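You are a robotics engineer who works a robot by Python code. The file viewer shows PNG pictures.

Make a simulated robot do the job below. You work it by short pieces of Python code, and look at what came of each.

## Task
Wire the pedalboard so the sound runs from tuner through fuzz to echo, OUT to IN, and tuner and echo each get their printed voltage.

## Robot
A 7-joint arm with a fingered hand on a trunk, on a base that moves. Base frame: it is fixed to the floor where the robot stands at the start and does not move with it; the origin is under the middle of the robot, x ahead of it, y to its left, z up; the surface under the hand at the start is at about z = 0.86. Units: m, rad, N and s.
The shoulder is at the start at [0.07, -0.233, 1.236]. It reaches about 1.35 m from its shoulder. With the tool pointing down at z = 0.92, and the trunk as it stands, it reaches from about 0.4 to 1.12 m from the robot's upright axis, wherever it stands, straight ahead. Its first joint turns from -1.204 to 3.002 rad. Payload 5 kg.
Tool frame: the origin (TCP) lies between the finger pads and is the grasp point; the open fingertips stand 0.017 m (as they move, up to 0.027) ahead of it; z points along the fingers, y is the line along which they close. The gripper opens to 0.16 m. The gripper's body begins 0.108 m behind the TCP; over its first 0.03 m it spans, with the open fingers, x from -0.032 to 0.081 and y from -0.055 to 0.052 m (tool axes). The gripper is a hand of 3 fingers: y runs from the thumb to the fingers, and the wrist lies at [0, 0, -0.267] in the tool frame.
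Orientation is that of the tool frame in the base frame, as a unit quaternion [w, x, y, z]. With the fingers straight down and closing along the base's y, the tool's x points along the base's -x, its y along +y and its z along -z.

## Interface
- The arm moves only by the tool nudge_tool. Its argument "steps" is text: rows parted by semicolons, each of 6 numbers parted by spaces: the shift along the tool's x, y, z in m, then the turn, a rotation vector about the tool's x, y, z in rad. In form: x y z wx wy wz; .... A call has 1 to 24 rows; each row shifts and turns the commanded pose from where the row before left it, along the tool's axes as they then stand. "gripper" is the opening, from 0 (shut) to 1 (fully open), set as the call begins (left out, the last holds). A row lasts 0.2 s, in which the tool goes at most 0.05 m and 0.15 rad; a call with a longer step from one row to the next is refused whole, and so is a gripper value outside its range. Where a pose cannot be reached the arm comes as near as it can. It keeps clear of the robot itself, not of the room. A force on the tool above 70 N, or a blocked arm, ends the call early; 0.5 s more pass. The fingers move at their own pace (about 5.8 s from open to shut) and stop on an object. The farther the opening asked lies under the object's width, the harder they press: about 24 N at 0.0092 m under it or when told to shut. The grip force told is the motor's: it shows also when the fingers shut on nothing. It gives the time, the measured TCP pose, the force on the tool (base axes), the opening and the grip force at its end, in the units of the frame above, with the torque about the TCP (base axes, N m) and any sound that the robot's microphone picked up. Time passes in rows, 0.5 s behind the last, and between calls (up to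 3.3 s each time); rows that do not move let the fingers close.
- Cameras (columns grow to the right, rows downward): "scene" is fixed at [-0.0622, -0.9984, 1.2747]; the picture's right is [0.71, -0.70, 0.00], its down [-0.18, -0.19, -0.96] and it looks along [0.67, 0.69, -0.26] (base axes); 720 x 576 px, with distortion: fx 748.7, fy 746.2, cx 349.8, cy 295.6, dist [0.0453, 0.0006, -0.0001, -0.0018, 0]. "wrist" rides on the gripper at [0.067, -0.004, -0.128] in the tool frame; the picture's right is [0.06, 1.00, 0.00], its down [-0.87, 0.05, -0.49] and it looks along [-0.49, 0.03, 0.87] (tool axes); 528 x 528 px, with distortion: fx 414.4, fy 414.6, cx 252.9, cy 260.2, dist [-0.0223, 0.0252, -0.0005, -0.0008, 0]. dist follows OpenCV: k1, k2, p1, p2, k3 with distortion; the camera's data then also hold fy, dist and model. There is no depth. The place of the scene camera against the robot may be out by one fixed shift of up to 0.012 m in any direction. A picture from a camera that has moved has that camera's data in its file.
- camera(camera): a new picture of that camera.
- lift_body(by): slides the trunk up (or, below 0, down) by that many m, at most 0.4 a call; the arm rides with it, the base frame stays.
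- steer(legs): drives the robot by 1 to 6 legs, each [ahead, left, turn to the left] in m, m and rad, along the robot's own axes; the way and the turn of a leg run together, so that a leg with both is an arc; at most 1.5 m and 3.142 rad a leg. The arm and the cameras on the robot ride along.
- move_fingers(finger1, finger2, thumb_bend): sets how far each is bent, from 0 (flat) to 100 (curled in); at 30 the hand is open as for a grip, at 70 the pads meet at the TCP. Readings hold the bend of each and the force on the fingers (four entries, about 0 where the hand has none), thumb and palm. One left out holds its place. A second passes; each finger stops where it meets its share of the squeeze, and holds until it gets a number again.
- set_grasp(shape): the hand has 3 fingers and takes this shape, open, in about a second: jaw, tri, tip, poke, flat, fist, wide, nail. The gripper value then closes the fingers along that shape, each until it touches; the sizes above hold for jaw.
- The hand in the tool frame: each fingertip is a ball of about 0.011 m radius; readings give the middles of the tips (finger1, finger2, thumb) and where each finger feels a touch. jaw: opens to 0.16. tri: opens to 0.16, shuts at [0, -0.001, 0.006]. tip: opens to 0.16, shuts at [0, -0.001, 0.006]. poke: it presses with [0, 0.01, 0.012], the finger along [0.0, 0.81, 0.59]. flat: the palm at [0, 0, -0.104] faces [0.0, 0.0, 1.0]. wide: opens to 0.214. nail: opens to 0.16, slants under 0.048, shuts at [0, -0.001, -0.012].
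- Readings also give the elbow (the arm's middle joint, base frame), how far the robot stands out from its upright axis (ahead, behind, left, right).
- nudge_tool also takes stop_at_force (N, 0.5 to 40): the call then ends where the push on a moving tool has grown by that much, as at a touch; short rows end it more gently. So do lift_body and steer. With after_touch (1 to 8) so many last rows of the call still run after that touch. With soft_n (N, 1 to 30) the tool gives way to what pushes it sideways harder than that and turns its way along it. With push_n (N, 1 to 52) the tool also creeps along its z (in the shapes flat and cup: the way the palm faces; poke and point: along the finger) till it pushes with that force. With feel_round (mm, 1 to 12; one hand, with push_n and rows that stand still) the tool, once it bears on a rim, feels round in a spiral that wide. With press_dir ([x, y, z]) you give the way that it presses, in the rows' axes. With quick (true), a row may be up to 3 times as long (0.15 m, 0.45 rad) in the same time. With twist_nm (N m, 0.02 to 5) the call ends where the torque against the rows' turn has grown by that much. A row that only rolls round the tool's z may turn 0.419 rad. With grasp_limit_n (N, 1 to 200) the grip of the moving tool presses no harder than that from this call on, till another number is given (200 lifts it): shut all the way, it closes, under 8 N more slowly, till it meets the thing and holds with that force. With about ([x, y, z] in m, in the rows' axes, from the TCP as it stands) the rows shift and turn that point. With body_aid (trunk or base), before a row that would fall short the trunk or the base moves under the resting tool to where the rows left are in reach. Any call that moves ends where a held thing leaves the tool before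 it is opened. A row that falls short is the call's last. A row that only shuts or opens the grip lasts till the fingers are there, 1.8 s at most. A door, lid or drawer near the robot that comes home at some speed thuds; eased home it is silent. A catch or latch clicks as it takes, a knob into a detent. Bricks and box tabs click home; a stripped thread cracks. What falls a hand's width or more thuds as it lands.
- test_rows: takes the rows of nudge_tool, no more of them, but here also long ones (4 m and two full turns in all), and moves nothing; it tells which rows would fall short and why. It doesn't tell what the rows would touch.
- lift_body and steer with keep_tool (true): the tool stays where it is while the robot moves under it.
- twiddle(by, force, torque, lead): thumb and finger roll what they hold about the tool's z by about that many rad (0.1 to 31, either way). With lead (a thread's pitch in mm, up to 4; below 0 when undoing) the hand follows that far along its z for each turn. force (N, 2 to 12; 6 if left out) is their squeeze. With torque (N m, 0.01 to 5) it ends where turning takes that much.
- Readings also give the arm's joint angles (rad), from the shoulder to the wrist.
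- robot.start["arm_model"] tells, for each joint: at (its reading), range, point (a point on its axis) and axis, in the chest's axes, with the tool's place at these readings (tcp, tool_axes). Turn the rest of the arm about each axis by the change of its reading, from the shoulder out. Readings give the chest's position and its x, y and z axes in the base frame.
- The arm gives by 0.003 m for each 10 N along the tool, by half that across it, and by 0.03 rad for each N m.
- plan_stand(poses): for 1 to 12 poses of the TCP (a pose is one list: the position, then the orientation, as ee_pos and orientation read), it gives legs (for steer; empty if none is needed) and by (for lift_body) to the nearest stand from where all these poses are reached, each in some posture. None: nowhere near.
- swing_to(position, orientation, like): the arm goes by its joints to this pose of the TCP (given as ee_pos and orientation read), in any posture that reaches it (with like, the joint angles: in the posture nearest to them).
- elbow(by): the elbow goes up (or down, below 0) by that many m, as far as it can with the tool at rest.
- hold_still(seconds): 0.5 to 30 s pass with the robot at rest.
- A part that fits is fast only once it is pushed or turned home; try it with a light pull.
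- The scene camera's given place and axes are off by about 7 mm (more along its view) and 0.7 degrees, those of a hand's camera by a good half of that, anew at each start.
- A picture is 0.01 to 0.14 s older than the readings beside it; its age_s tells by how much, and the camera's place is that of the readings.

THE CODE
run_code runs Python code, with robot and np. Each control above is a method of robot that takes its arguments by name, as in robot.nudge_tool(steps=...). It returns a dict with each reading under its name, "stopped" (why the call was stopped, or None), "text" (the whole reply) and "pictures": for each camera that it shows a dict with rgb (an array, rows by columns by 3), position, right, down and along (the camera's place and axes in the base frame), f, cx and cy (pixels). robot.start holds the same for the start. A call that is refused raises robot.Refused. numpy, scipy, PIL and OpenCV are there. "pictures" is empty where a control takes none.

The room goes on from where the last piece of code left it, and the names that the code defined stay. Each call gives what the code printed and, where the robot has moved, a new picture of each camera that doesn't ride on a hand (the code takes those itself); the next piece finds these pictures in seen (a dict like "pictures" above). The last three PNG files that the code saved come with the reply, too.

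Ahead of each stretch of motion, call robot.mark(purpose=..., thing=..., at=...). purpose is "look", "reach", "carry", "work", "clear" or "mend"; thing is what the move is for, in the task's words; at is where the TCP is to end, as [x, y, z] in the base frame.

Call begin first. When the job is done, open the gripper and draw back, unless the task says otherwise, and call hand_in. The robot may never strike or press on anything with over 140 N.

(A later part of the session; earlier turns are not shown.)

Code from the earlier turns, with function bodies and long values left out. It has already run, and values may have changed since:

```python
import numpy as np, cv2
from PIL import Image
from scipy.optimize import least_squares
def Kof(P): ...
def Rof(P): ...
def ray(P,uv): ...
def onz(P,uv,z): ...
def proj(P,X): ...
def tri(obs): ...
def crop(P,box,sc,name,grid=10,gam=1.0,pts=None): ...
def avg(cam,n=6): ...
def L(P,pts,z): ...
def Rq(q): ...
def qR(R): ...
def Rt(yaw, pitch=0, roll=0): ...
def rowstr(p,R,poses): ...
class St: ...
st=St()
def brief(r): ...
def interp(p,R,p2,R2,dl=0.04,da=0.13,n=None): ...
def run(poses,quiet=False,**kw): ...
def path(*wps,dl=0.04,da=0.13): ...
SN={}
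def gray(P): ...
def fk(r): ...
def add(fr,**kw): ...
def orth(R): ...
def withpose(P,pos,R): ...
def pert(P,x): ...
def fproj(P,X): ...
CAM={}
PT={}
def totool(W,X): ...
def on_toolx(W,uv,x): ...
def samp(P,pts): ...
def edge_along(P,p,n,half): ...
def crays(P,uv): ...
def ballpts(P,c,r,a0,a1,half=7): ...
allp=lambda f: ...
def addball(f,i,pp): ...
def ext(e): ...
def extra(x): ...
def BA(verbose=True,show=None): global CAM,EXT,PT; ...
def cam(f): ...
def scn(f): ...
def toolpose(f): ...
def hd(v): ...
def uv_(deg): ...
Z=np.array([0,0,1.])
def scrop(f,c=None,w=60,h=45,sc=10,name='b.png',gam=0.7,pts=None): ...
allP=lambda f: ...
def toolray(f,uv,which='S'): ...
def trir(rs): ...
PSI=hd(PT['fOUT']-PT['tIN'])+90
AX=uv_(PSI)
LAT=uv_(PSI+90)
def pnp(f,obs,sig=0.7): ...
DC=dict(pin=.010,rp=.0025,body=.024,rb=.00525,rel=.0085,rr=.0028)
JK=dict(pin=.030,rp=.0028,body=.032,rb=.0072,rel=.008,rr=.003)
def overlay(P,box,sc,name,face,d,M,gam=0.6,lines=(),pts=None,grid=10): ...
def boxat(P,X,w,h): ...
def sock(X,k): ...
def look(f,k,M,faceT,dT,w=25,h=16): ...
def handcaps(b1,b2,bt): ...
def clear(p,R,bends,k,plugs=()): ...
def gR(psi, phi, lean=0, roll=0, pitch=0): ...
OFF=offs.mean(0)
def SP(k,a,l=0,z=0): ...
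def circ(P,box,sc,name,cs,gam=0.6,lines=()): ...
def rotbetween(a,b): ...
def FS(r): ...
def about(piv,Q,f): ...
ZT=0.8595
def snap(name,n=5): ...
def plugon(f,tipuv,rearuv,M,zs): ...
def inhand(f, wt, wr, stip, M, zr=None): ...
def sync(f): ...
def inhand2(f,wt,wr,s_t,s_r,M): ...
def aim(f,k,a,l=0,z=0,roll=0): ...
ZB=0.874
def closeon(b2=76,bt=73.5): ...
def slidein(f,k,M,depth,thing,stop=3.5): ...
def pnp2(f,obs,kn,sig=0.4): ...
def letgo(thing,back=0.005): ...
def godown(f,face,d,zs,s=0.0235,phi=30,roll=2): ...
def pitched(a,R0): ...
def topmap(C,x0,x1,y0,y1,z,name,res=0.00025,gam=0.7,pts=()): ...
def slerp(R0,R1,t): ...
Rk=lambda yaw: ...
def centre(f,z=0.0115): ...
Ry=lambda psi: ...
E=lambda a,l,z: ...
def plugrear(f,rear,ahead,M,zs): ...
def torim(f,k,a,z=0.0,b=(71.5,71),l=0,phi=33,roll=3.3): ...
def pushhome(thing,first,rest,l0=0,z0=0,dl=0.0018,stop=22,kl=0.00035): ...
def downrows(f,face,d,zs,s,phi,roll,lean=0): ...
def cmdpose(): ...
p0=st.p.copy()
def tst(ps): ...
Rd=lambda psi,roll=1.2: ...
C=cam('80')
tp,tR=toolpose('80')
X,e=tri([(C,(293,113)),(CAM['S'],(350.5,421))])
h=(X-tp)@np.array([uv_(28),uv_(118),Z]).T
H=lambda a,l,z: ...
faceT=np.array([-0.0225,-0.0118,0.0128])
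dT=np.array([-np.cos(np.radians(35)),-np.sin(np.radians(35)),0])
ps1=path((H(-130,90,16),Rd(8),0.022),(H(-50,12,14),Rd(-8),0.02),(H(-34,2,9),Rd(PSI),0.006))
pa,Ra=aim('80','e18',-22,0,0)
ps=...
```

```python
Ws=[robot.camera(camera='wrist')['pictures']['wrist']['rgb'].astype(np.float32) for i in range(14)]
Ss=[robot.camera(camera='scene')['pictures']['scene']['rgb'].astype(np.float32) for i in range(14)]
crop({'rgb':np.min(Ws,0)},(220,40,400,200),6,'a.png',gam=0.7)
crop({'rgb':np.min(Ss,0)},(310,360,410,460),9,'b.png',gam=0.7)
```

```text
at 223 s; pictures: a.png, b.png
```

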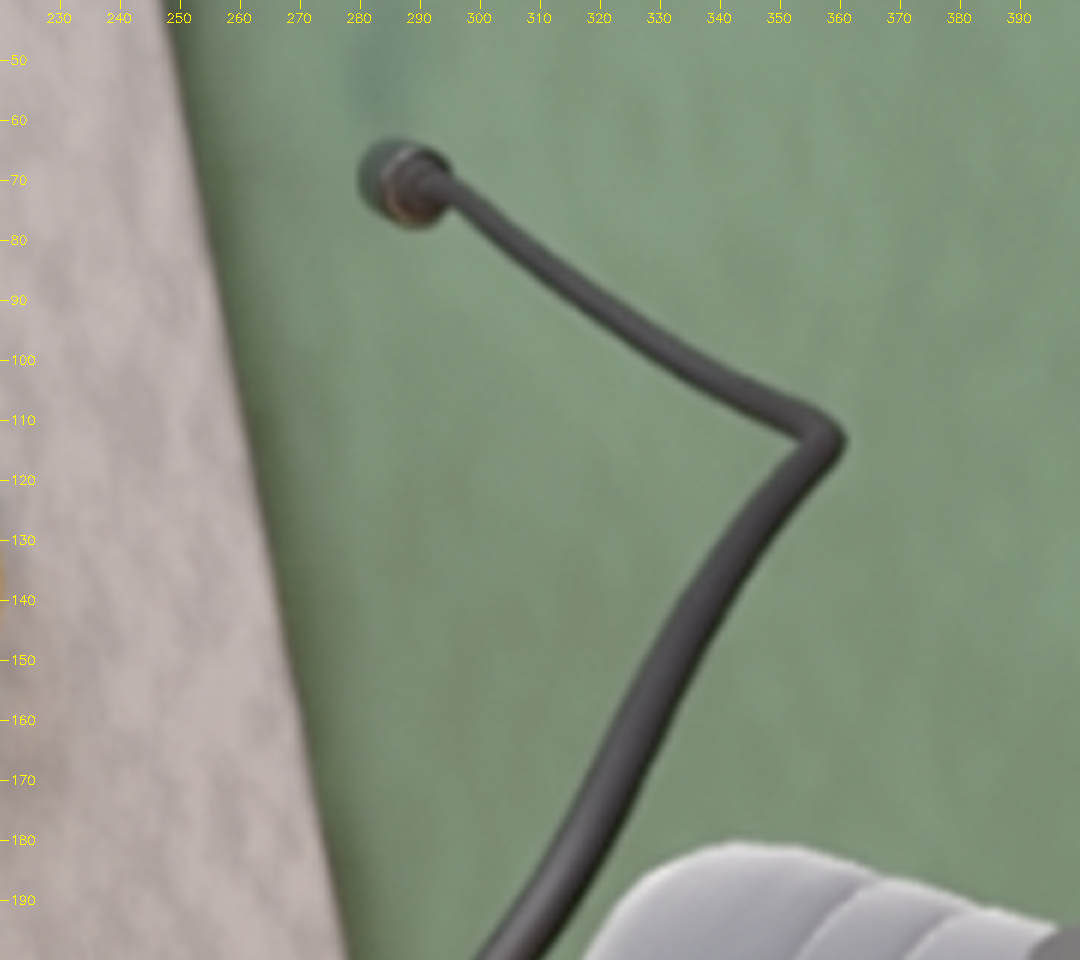

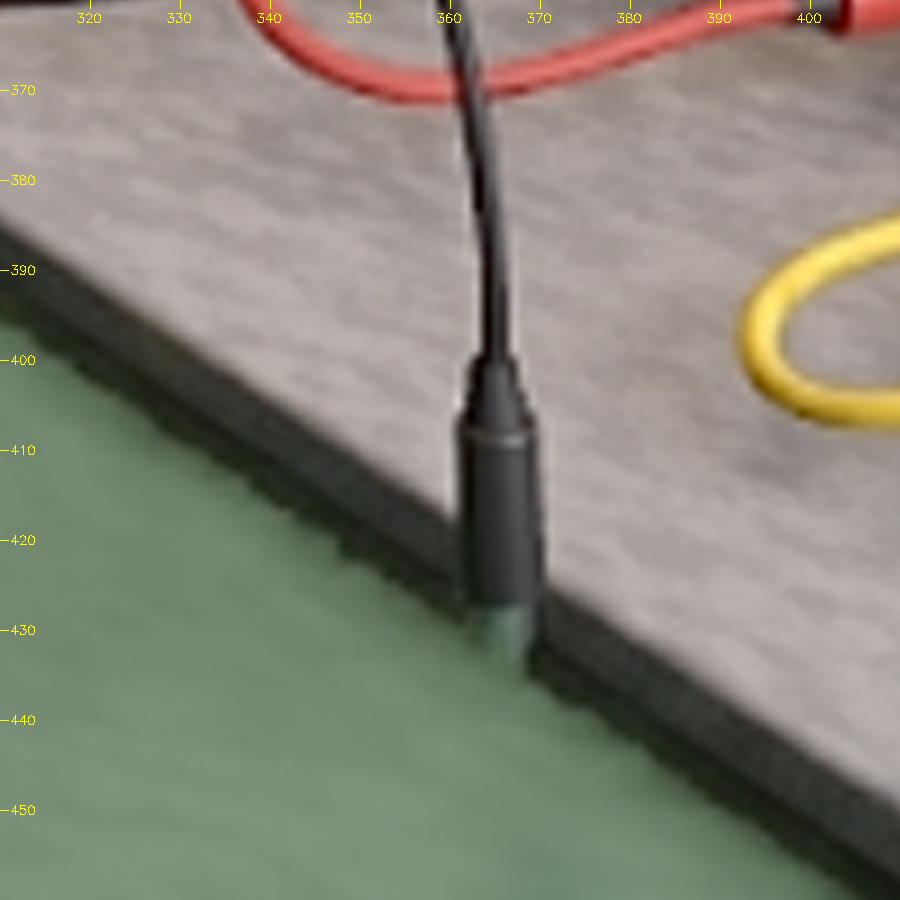

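```python
X2,e=tri([(C,(284.5,69)),(CAM['S'],(366.3,434))]);h=(0.5*(X+X2)-tp)@np.array([uv_(28),uv_(118),Z]).T;print(X2,e,h)
ok=False
for roll in(5,8,11,14):
    ps1=path((H(-130,90,15),Rd(8,roll),0.022),(H(-58,14,13),Rd(-8,roll),0.02),(H(-36,2,8),Rd(PSI,roll),0.008),(H(-35,1,0),None,0.004),(H(-48,-1,-7),None,0.008))
    ok=tst(ps1)
    if ok: break
if ok:
    r=run(ps1)
    snap('81')
    scrop('81',c=st.p-0.15*Z,w=130,h=170,sc=4)
    crop(SN['81'][0],(0,0,528,528),2,'a.png',grid=50,gam=0.7)
```

```text
[ 0.4997 -0.4398  0.8822] [0.9, 0.9] [-0.0334  0.0163 -0.2883]
21 would fall short: row 6, 7, 8 (row 6: joint 3, 5 at its end (1 is at the shoulder); short by 0.015 m and 0.052 rad; another posture of the arm reaches the last pose; with body_aid the robot looks for a place from which the rows are in reach)
21 would fall short: row 6, 7, 8 (row 6: joint 3, 5 at its end (1 is at the shoulder); short by 0.011 m and 0.035 rad; another posture of the arm reaches the last pose; with body_aid the robot looks for a place from which the rows are in reach)
21 would fall short: row 6, 8 (row 6: joint 3, 5 at its end (1 is at the shoulder); short by 0.01 m and 0.035 rad; another posture of the arm reaches the last pose; with body_aid the robot looks for a place from which the rows are in reach)
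21 would fall short: row 6, 8 (row 6: joint 3, 5 at its end (1 is at the shoulder); short by 0.009 m and 0.035 rad; another posture of the arm reaches the last pose; with body_aid the robot looks for a place from which the rows are in reach)
at 223 s; pictures: scene
```

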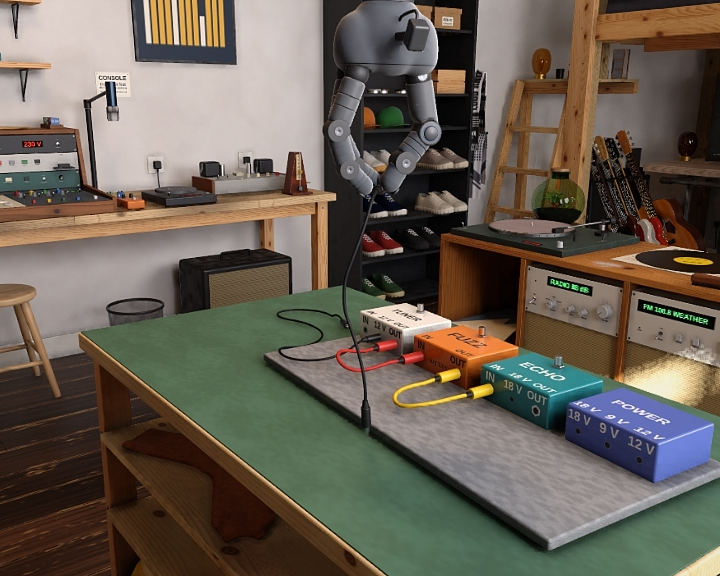

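```python
Rl=lambda psi,lean,roll:gR(psi,35,lean,roll)
for lean,roll in((-6,5),(6,5),(-10,8),(10,8)):
    ps1=path((H(-130,90,14),Rl(8,lean,roll),0.022),(H(-58,14,12),Rl(-8,lean,roll),0.02),(H(-36,2,8),Rl(PSI,lean,roll),0.008),(H(-35,1,0),None,0.004),(H(-48,-1,-7),None,0.008))
    print(lean,roll,end=' ');tst(ps1)
```

```text
-6 5 21 would fall short: row 5, 6, 7, 8, 10 (row 5: joint 3, 5 at its end (1 is at the shoulder); short by 0.01 m and 0.035 rad; another posture of the arm reaches the last pose; with body_aid the robot looks for a place from which the rows are in reach)
6 5 21 would fall short: row 7, 9 (row 7: joint 3, 5 at its end (1 is at the shoulder); short by 0.019 m and 0.052 rad; another posture of the arm reaches the last pose; with body_aid the robot looks for a place from which the rows are in reach)
-10 8 21 would fall short: row 5, 6, 7, 8, 10 (row 5: joint 3, 5 at its end (1 is at the shoulder); short by 0.018 m and 0.07 rad; another posture of the arm reaches the last pose; with body_aid the robot looks for a place from which the rows are in reach)
10 8 21 would fall short: row 8 (row 8: joint 3, 5 at its end (1 is at the shoulder); short by 0.018 m and 0.052 rad; another posture of the arm reaches the last pose; with body_aid the robot looks for a place from which the rows are in reach)
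at 223 s; pictures: scene
```

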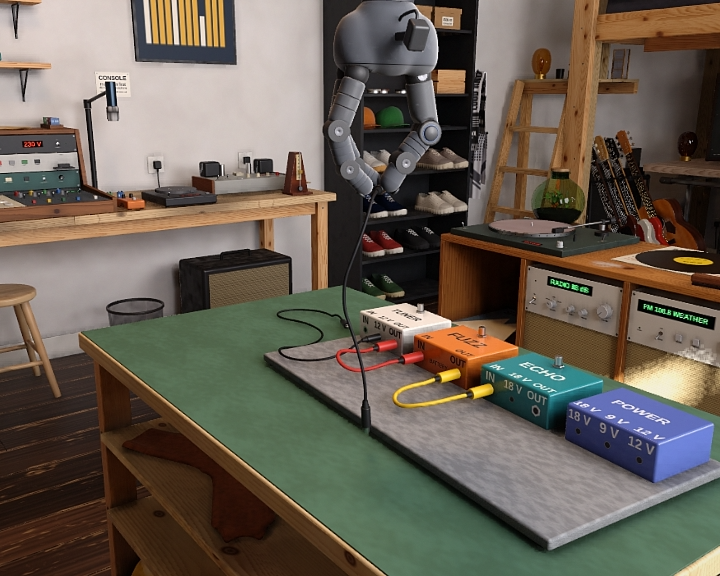

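```python
for lean,roll,a in((14,10,-130),(10,14,-130),(8,8,-105),(18,10,-120)):
    ps1=path((H(a,90,12),Rl(8,lean,roll),0.022),(H(-58,14,10),Rl(-8,lean,roll),0.02),(H(-36,2,7),Rl(PSI,lean,roll),0.008),(H(-35,1,0),None,0.004),(H(-48,-1,-7),None,0.008))
    print(lean,roll,a,end=' ');tst(ps1)
```

```text
14 10 -130 20 would fall short: row 8 (row 8: joint 3, 5 at its end (1 is at the shoulder); short by 0.018 m and 0.052 rad; another posture of the arm reaches the last pose; with body_aid the robot looks for a place from which the rows are in reach)
10 14 -130 20 every row is in reach
8 8 -105 19 every row is in reach
18 10 -120 19 every row is in reach
at 223 s; pictures: scene
```

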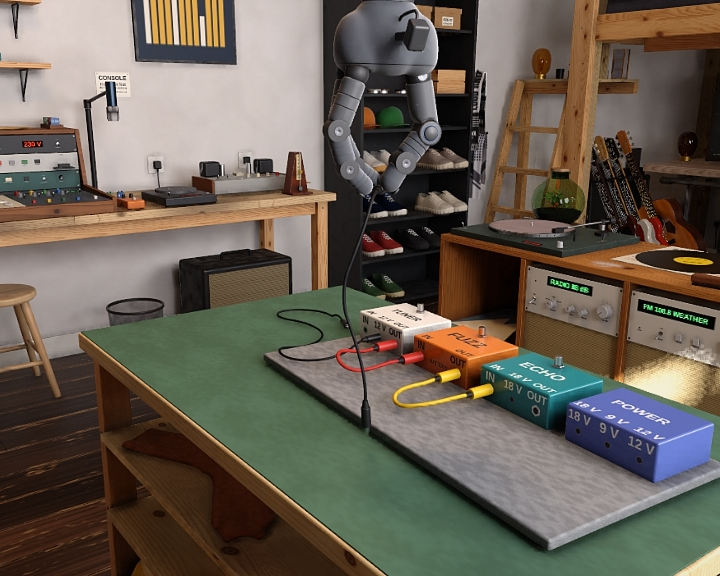

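```python
r=robot.lift_body(by=0.11,keep_tool=True);st.last=r;brief(r)
pc,Rc=cmdpose();print(pc-st.p);st.p=pc
ps1=path((H(-125,90,15),Rd(8,2),0.022),(H(-58,14,13),Rd(-8,2),0.02),(H(-36,2,8),Rd(PSI,2),0.008),(H(-35,1,0),None,0.004),(H(-48,-1,-7),None,0.008))
if tst(ps1):
    r=run(ps1)
    snap('81')
    scrop('81',c=st.p-0.15*Z,w=130,h=170,sc=4)
    crop(SN['81'][0],(0,0,528,528),2,'a.png',grid=50,gam=0.7)
```

```text
t 225.4 p [0.5395, -0.4191, 1.1702] ypr [62.67  0.67  0.66] F [0.2, -0.1, -0.5] T [-0.03, -0.02, 0.01] gap 0.0246 gf 9.4 stop None
   tips [[0.0152, 0.0278, 0.0057], [-0.0148, 0.0066, 0.0039], [-0.0003, -0.0101, 0.0038]] ff [0.0, 9.2, 0.0, 0.0, 8.8, 0.0] q [2.423, 1.141, -2.403, 2.297, -1.328, 0.227, -0.054]
    touch : [None, [-0.0086, 0.0044, 0.0149], [-0.005, -0.0039, 0.0103]]
[-0.0008 -0.0004  0.0014]
21 every row is in reach
t 230.1 p [0.6406, -0.6295, 1.1571] ypr [23.18  1.58  1.43] F [-0.2, 0.0, -0.3] T [0.0, -0.02, 0.01] gap 0.0246 gf 8.9 stop None
   tips [[0.0152, 0.0278, 0.0057], [-0.0148, 0.0066, 0.0039], [-0.0003, -0.0101, 0.0038]] ff [0.0, 9.2, 0.1, 0.0, 8.8, 0.1] q [2.41, 1.251, -2.478, 1.819, -1.393, 0.222, 0.072]
    touch : [None, [-0.009, 0.0044, 0.014], [-0.0048, -0.0043, 0.0107]]
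    joints allow a turn about the tool's z of : [2.967, -2.967]
frames used 4
at 230 s; pictures: scene, b.png, a.png
```

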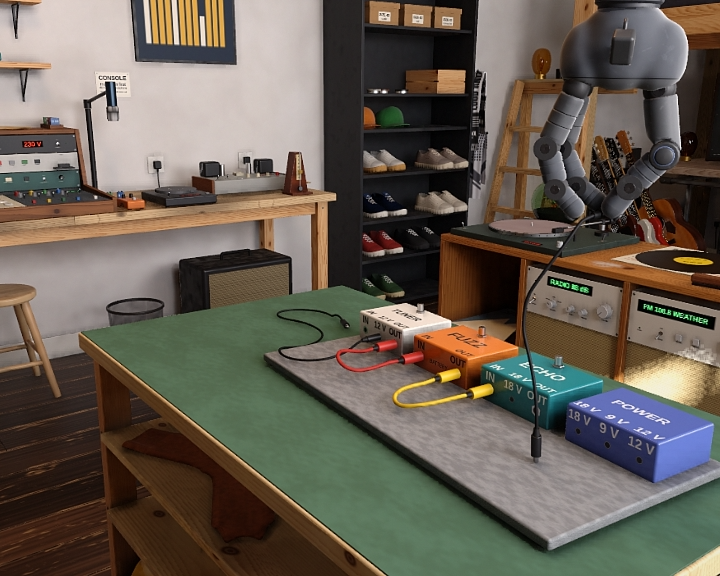

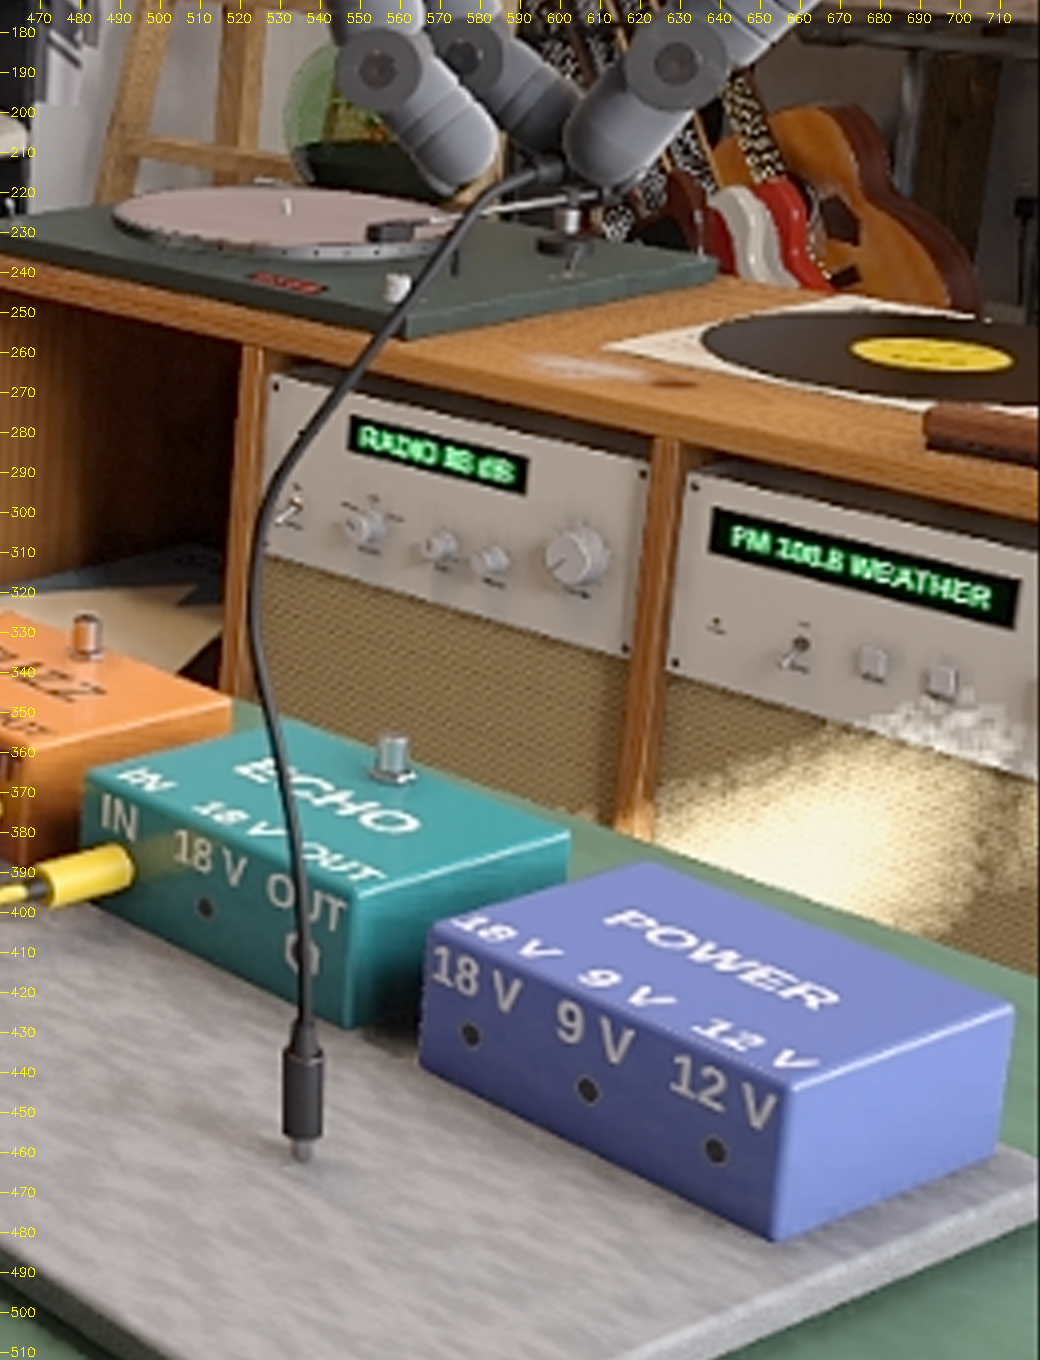

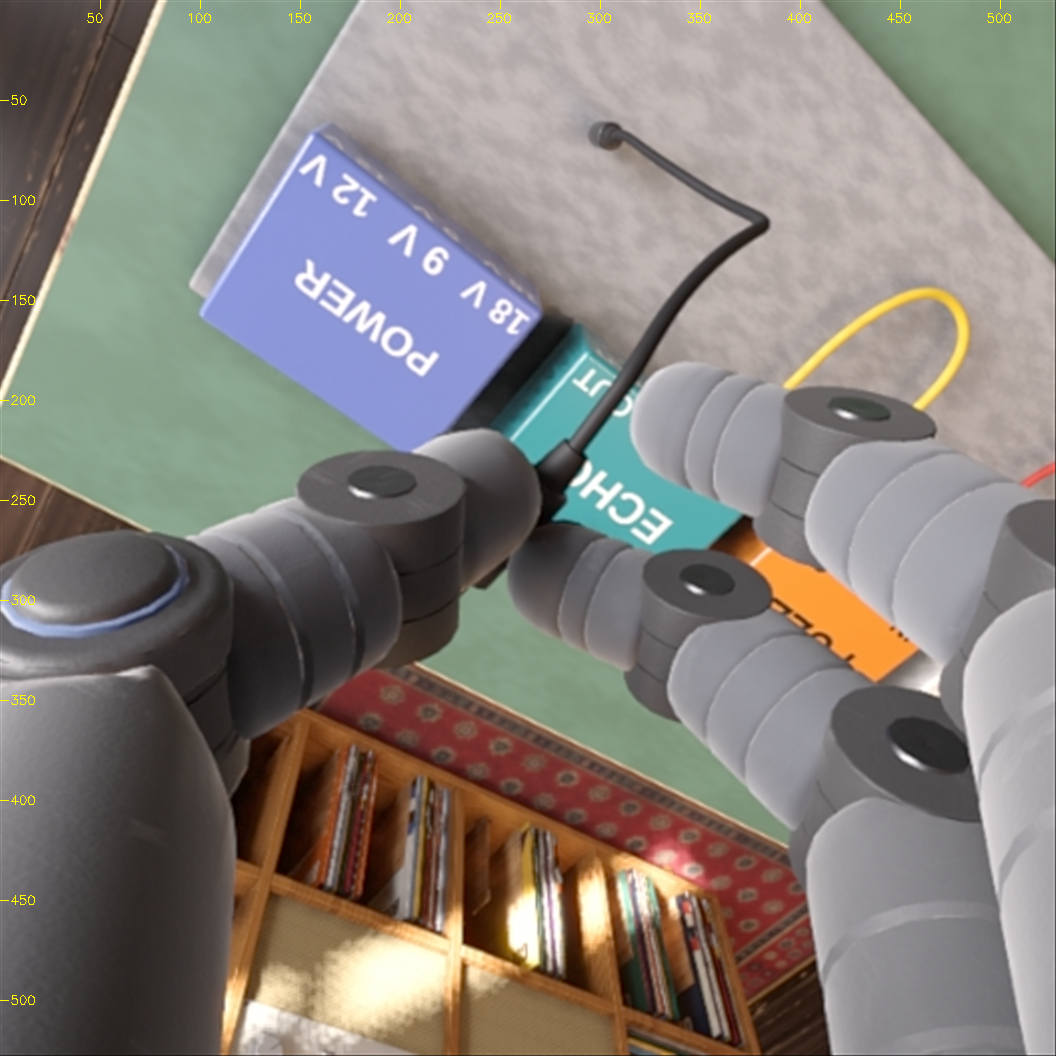

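```python
print(sock(onz(CAM['S'],(535.5,461.5),ZB+0.001),'p18'),sock(st.p,'p18'))
pa,Ra=aim('81','e18',-22,0,0)
Q=lambda a,l,z:SP('p18',a,l,z)
ps=path((Q(-50,-27,228),None,0.018),(Q(-78,-27,160),None,0.022),(Q(-86,10,98),Ra,0.024),(Q(-72,68,48),Ra,0.022),(pa+0.008*Z-0.004*AX-0.005*LAT,Ra,0.016),(pa,Ra,0.006))
if tst(ps):
    r=run(ps)
    snap('82')
    look('82','e18',DC,faceT,dT)
    scrop('82',c=st.p-0.04*LAT,w=100,h=70,sc=7,name='c.png')
```

```text
[-65.87  -1.61 -19.  ] [-15.21 -18.69 262.91]
20 every row is in reach
t 234.9 p [0.6308, -0.5063, 0.9093] ypr [23.19  1.02  1.55] F [-0.4, 0.6, 0.1] T [-0.02, -0.02, 0.03] gap 0.0246 gf 8.4 stop None
   tips [[0.0152, 0.0278, 0.0057], [-0.0148, 0.0066, 0.0039], [-0.0003, -0.0101, 0.0038]] ff [0.0, 8.8, 0.0, 0.1, 8.6, 0.1] q [1.684, 1.182, -2.11, 1.887, -1.119, -0.075, 0.267]
    touch : [None, [-0.0091, 0.0037, 0.0147], [-0.0044, -0.0043, 0.0102]]
    joints allow a turn about the tool's z of : [2.793, -3.316]
face [-23.3   -0.92   1.65] dir [-0.2  0.1]
at 235 s; pictures: scene, a.png, b.png, c.png
```

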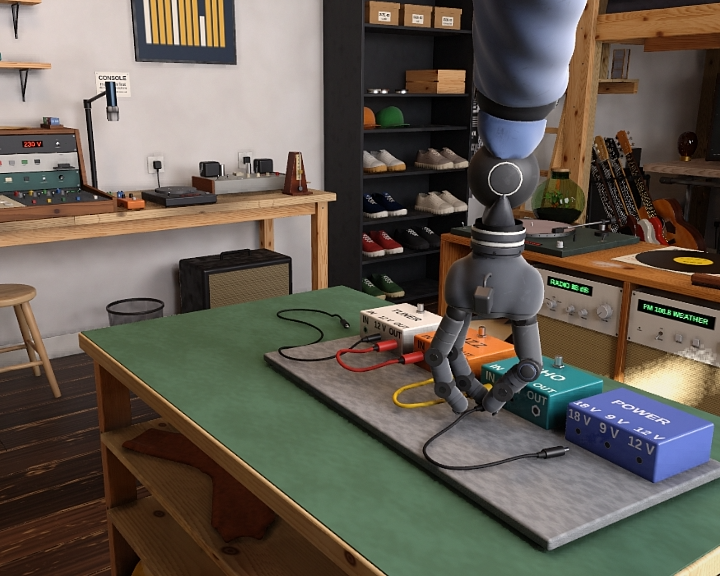

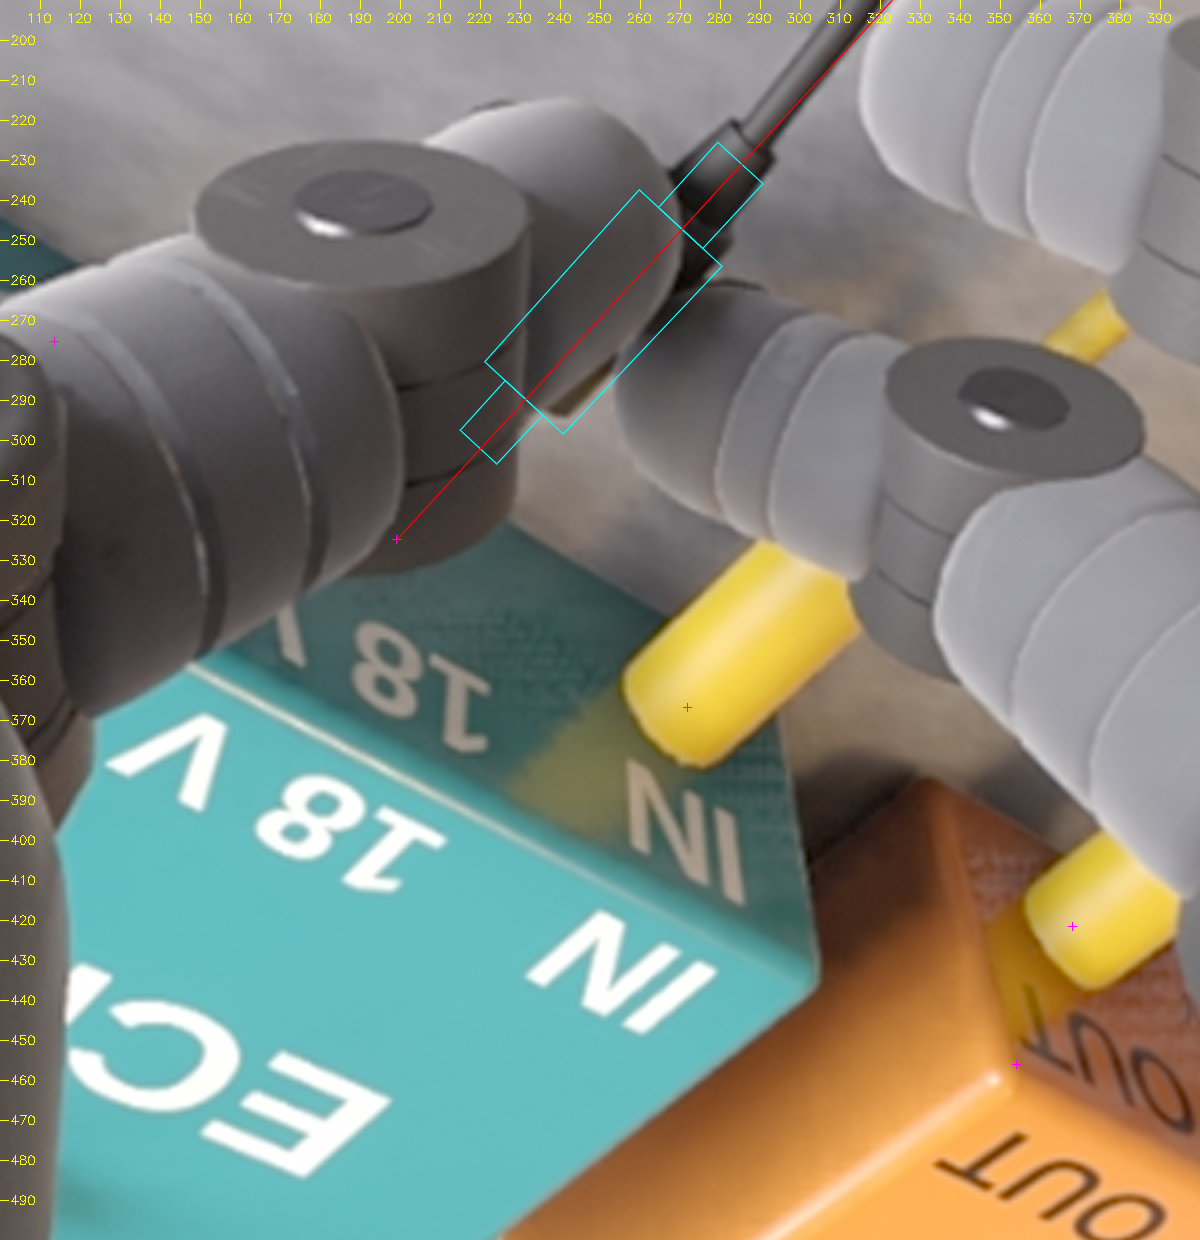

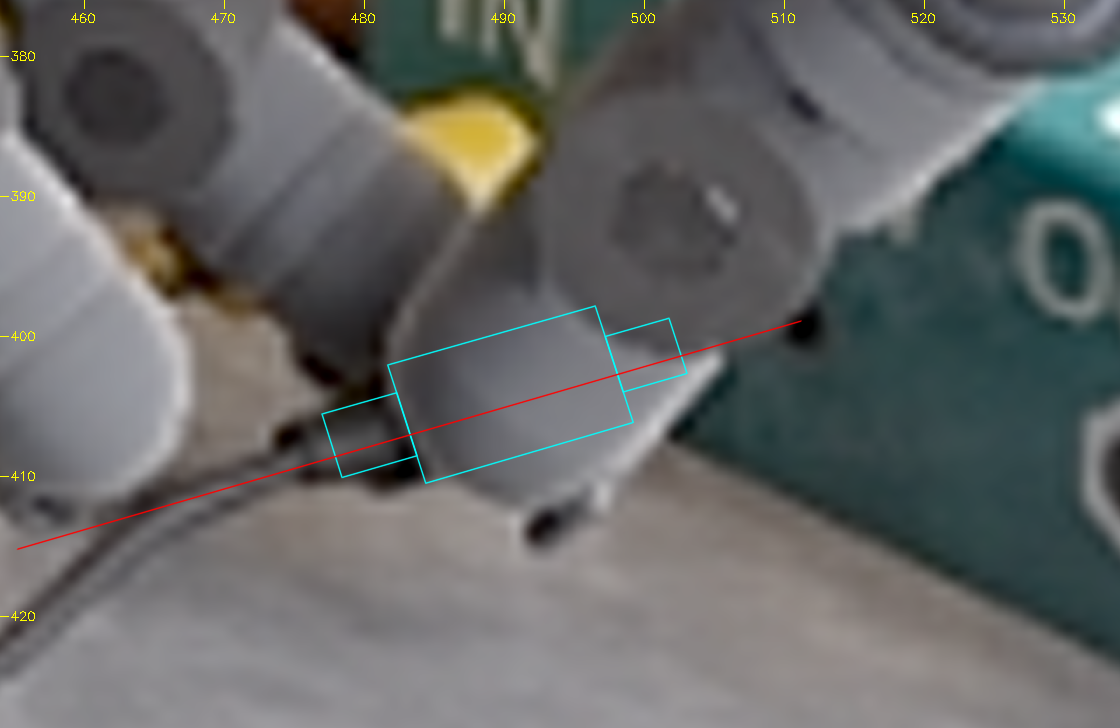

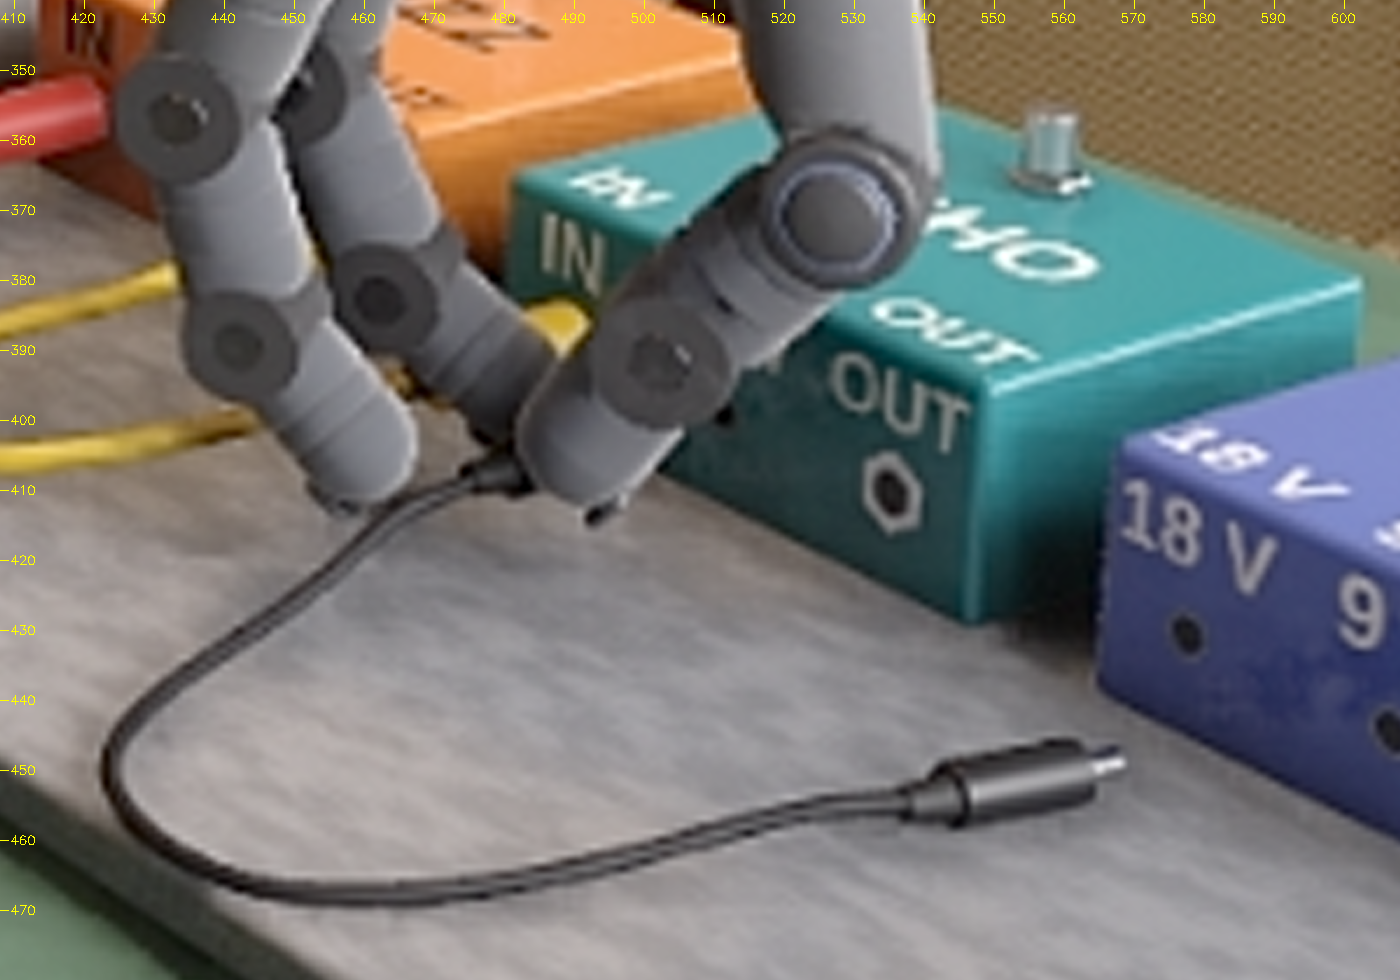

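```python
crop(cam('67'),(130,340,350,500),6,'a.png',gam=0.6,pts=allP('67'))
crop(cam('82'),(120,320,320,470),6,'b.png',gam=0.6,pts=allP('82'))
a=crop(cam('79'),(225,205,305,305),8,'c.png',gam=0.45);b=crop(cam('82'),(225,205,305,305),8,'c.png',gam=0.45);Image.fromarray(np.hstack([a,b])).save('c.png')
```

```text
at 235 s; pictures: a.png, b.png, c.png
```

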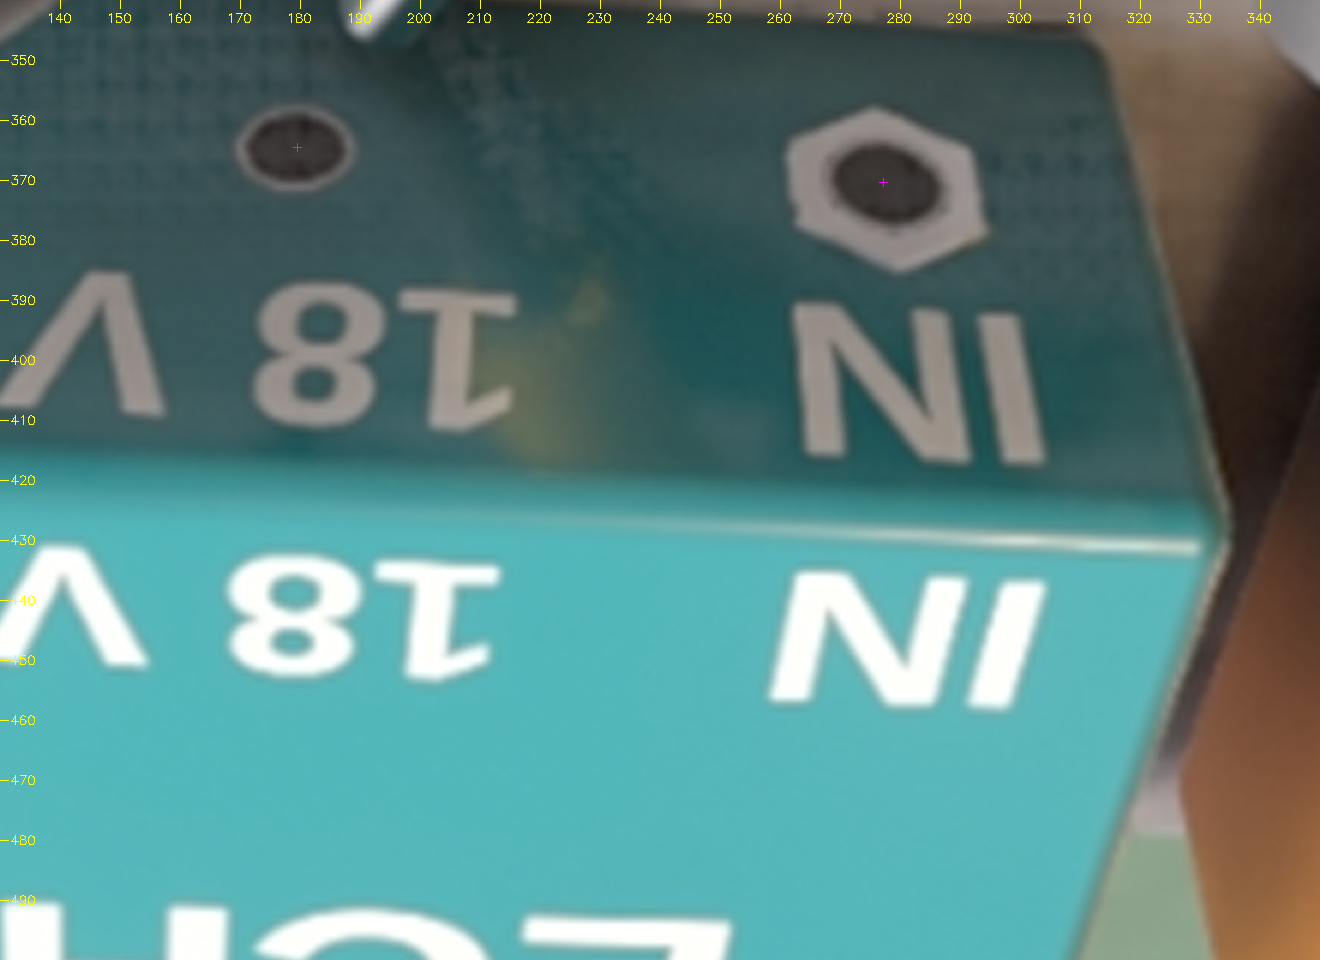

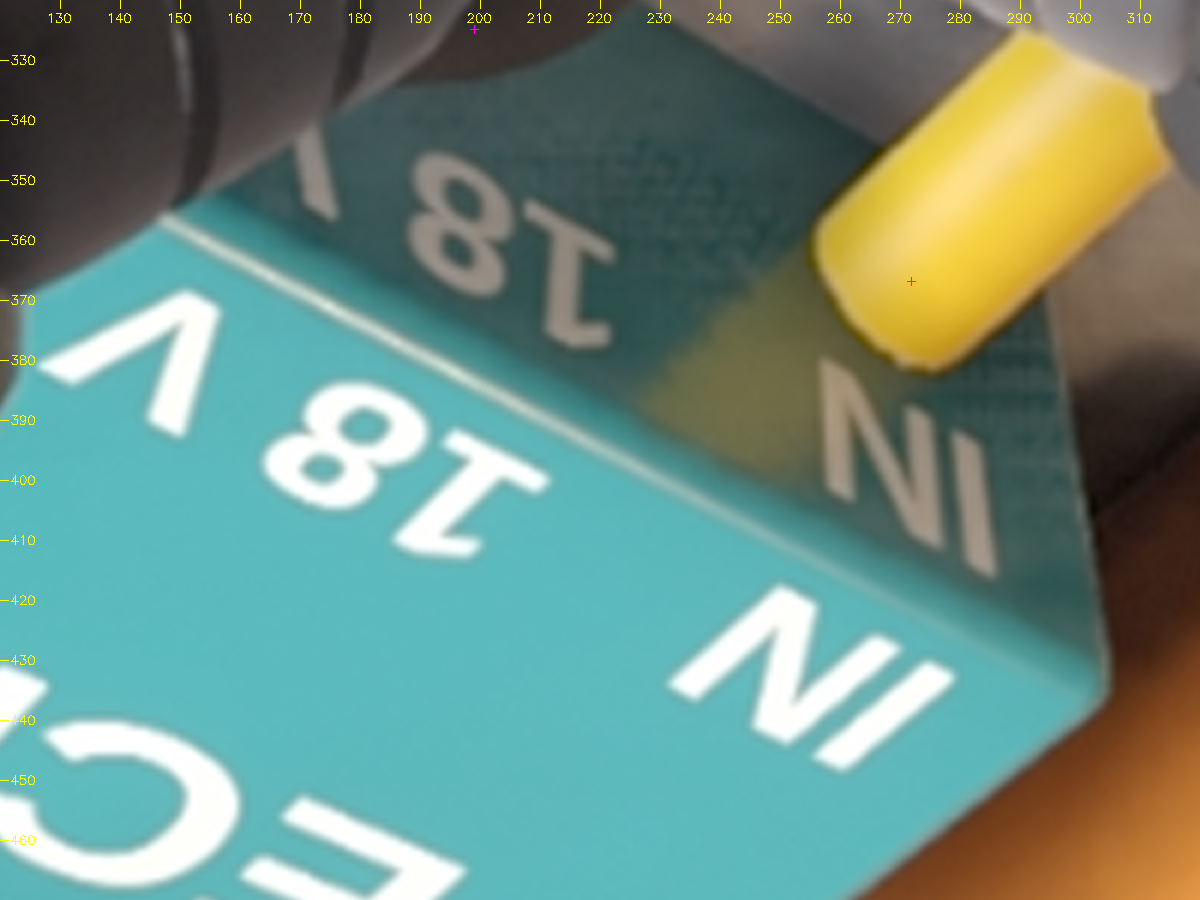

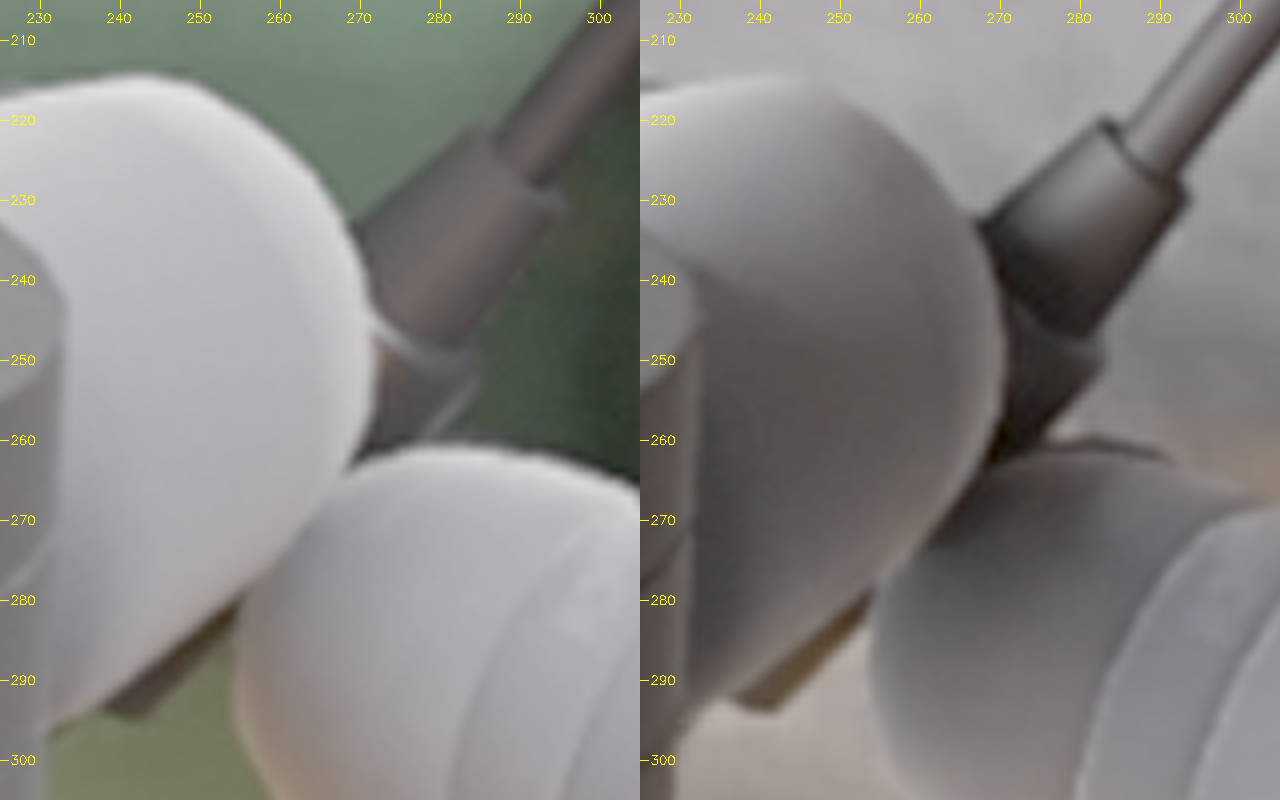

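```python
pnp('67',dict(e18=(179.3,364.6),eIN=(277.8,370.6)),sig=.3)
def onface(f,uv,k):
    o,d=ray(cam(f),uv);return o+d*((PT[k]-o)@AX)/(d@AX)
for k,uv in dict(e8a=(183.8,394.3),e8b=(182.3,404.3),eI=(298.5,405)).items(): PT[k]=onface('67',uv,'e18');print(k,sock(PT[k],'e18'))
pnp2('82',dict(e8a=(197.3,353),e8b=(196.5,362.3),eI=(282,404)),[((191,240.5),.0128,(502.3,391.7)),((353.5,289.5),-.004,(462.2,383))],sig=.3)
def dcpose(f,rear,edge,zT=None,srear=None,dip=0):
    tp,tR=toolpose(f);o,d=toolray(f,rear,'W')
    if srear is not None:
        X,e=trir([(o,d),toolray(f,srear,'S')]);print('rear by scene',X,e)
        if zT is None: zT=(o+d*((X-o)@d))[2]
    b=o+d*(zT-o[2])/d[2]
    def dd(ph): return np.array([-np.cos(ph)*np.cos(dip),-np.sin(ph)*np.cos(dip),np.sin(dip)])
    def rs(x):
        out=[]
        for uv in edge:
            o2,d2=toolray(f,uv,'W');n=np.cross(dd(x[0]),d2);n/=np.linalg.norm(n);out.append(abs((o2-b)@n)-0.0051)
        return np.array(out)*1000
    so=least_squares(rs,[0.62]);print('phi',np.degrees(so.x[0]),so.fun,'rear',b)
    return b+0.0325*dd(so.x[0]),dd(so.x[0])
tp9,tR9=toolpose('79');b9=tR9.T@(onz(cam('79'),(289.8,226),ZT+0.00525)-tp9);print('on table',b9,'dip for level',np.degrees(np.arcsin((tR9@np.array([-0.819,-0.574,0]))[2])))
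faceT,dT=dcpose('82',(288.4,225),[(282.5,251.5),(275,259.8),(253,282.5),(243,293)],srear=(474.5,408.4))
look('82','e18',DC,faceT,dT)
tp,tR=toolpose('82');print('tip',sock(tp+tR@(faceT+0.01*dT),'e18'))
```

```text
pnp [ 0.0016 -0.0002  0.0013  0.0008  0.002  -0.0005] [[0.2, 0.0], [-0.1, -0.0]]
e8a [-0.    3.09 14.93]
e8b [ 0.    2.98 19.54]
eI [-0.   46.08 17.14]
pnp [ 0.0016  0.0004  0.0007  0.0033  0.0012 -0.0008] [ 1.3  1.8 -0.2 -1.6 -0.8 -0.8 -0.7  1.8 -0.7  0.7]
on table [0.0058 0.0085 0.0133] dip for level -0.2151462567708164
rear by scene [0.0065 0.0081 0.0127] [0.3, 0.3]
phi 35.31474220688732 [-0.0327  0.0787 -0.0157 -0.0105] rear [0.0065 0.0078 0.0127]
face [-26.67  -0.06   1.1 ] dir [-0.4 -0.1]
tip [-16.67  -0.14   1.08]
at 235 s; pictures: a.png, b.png
```

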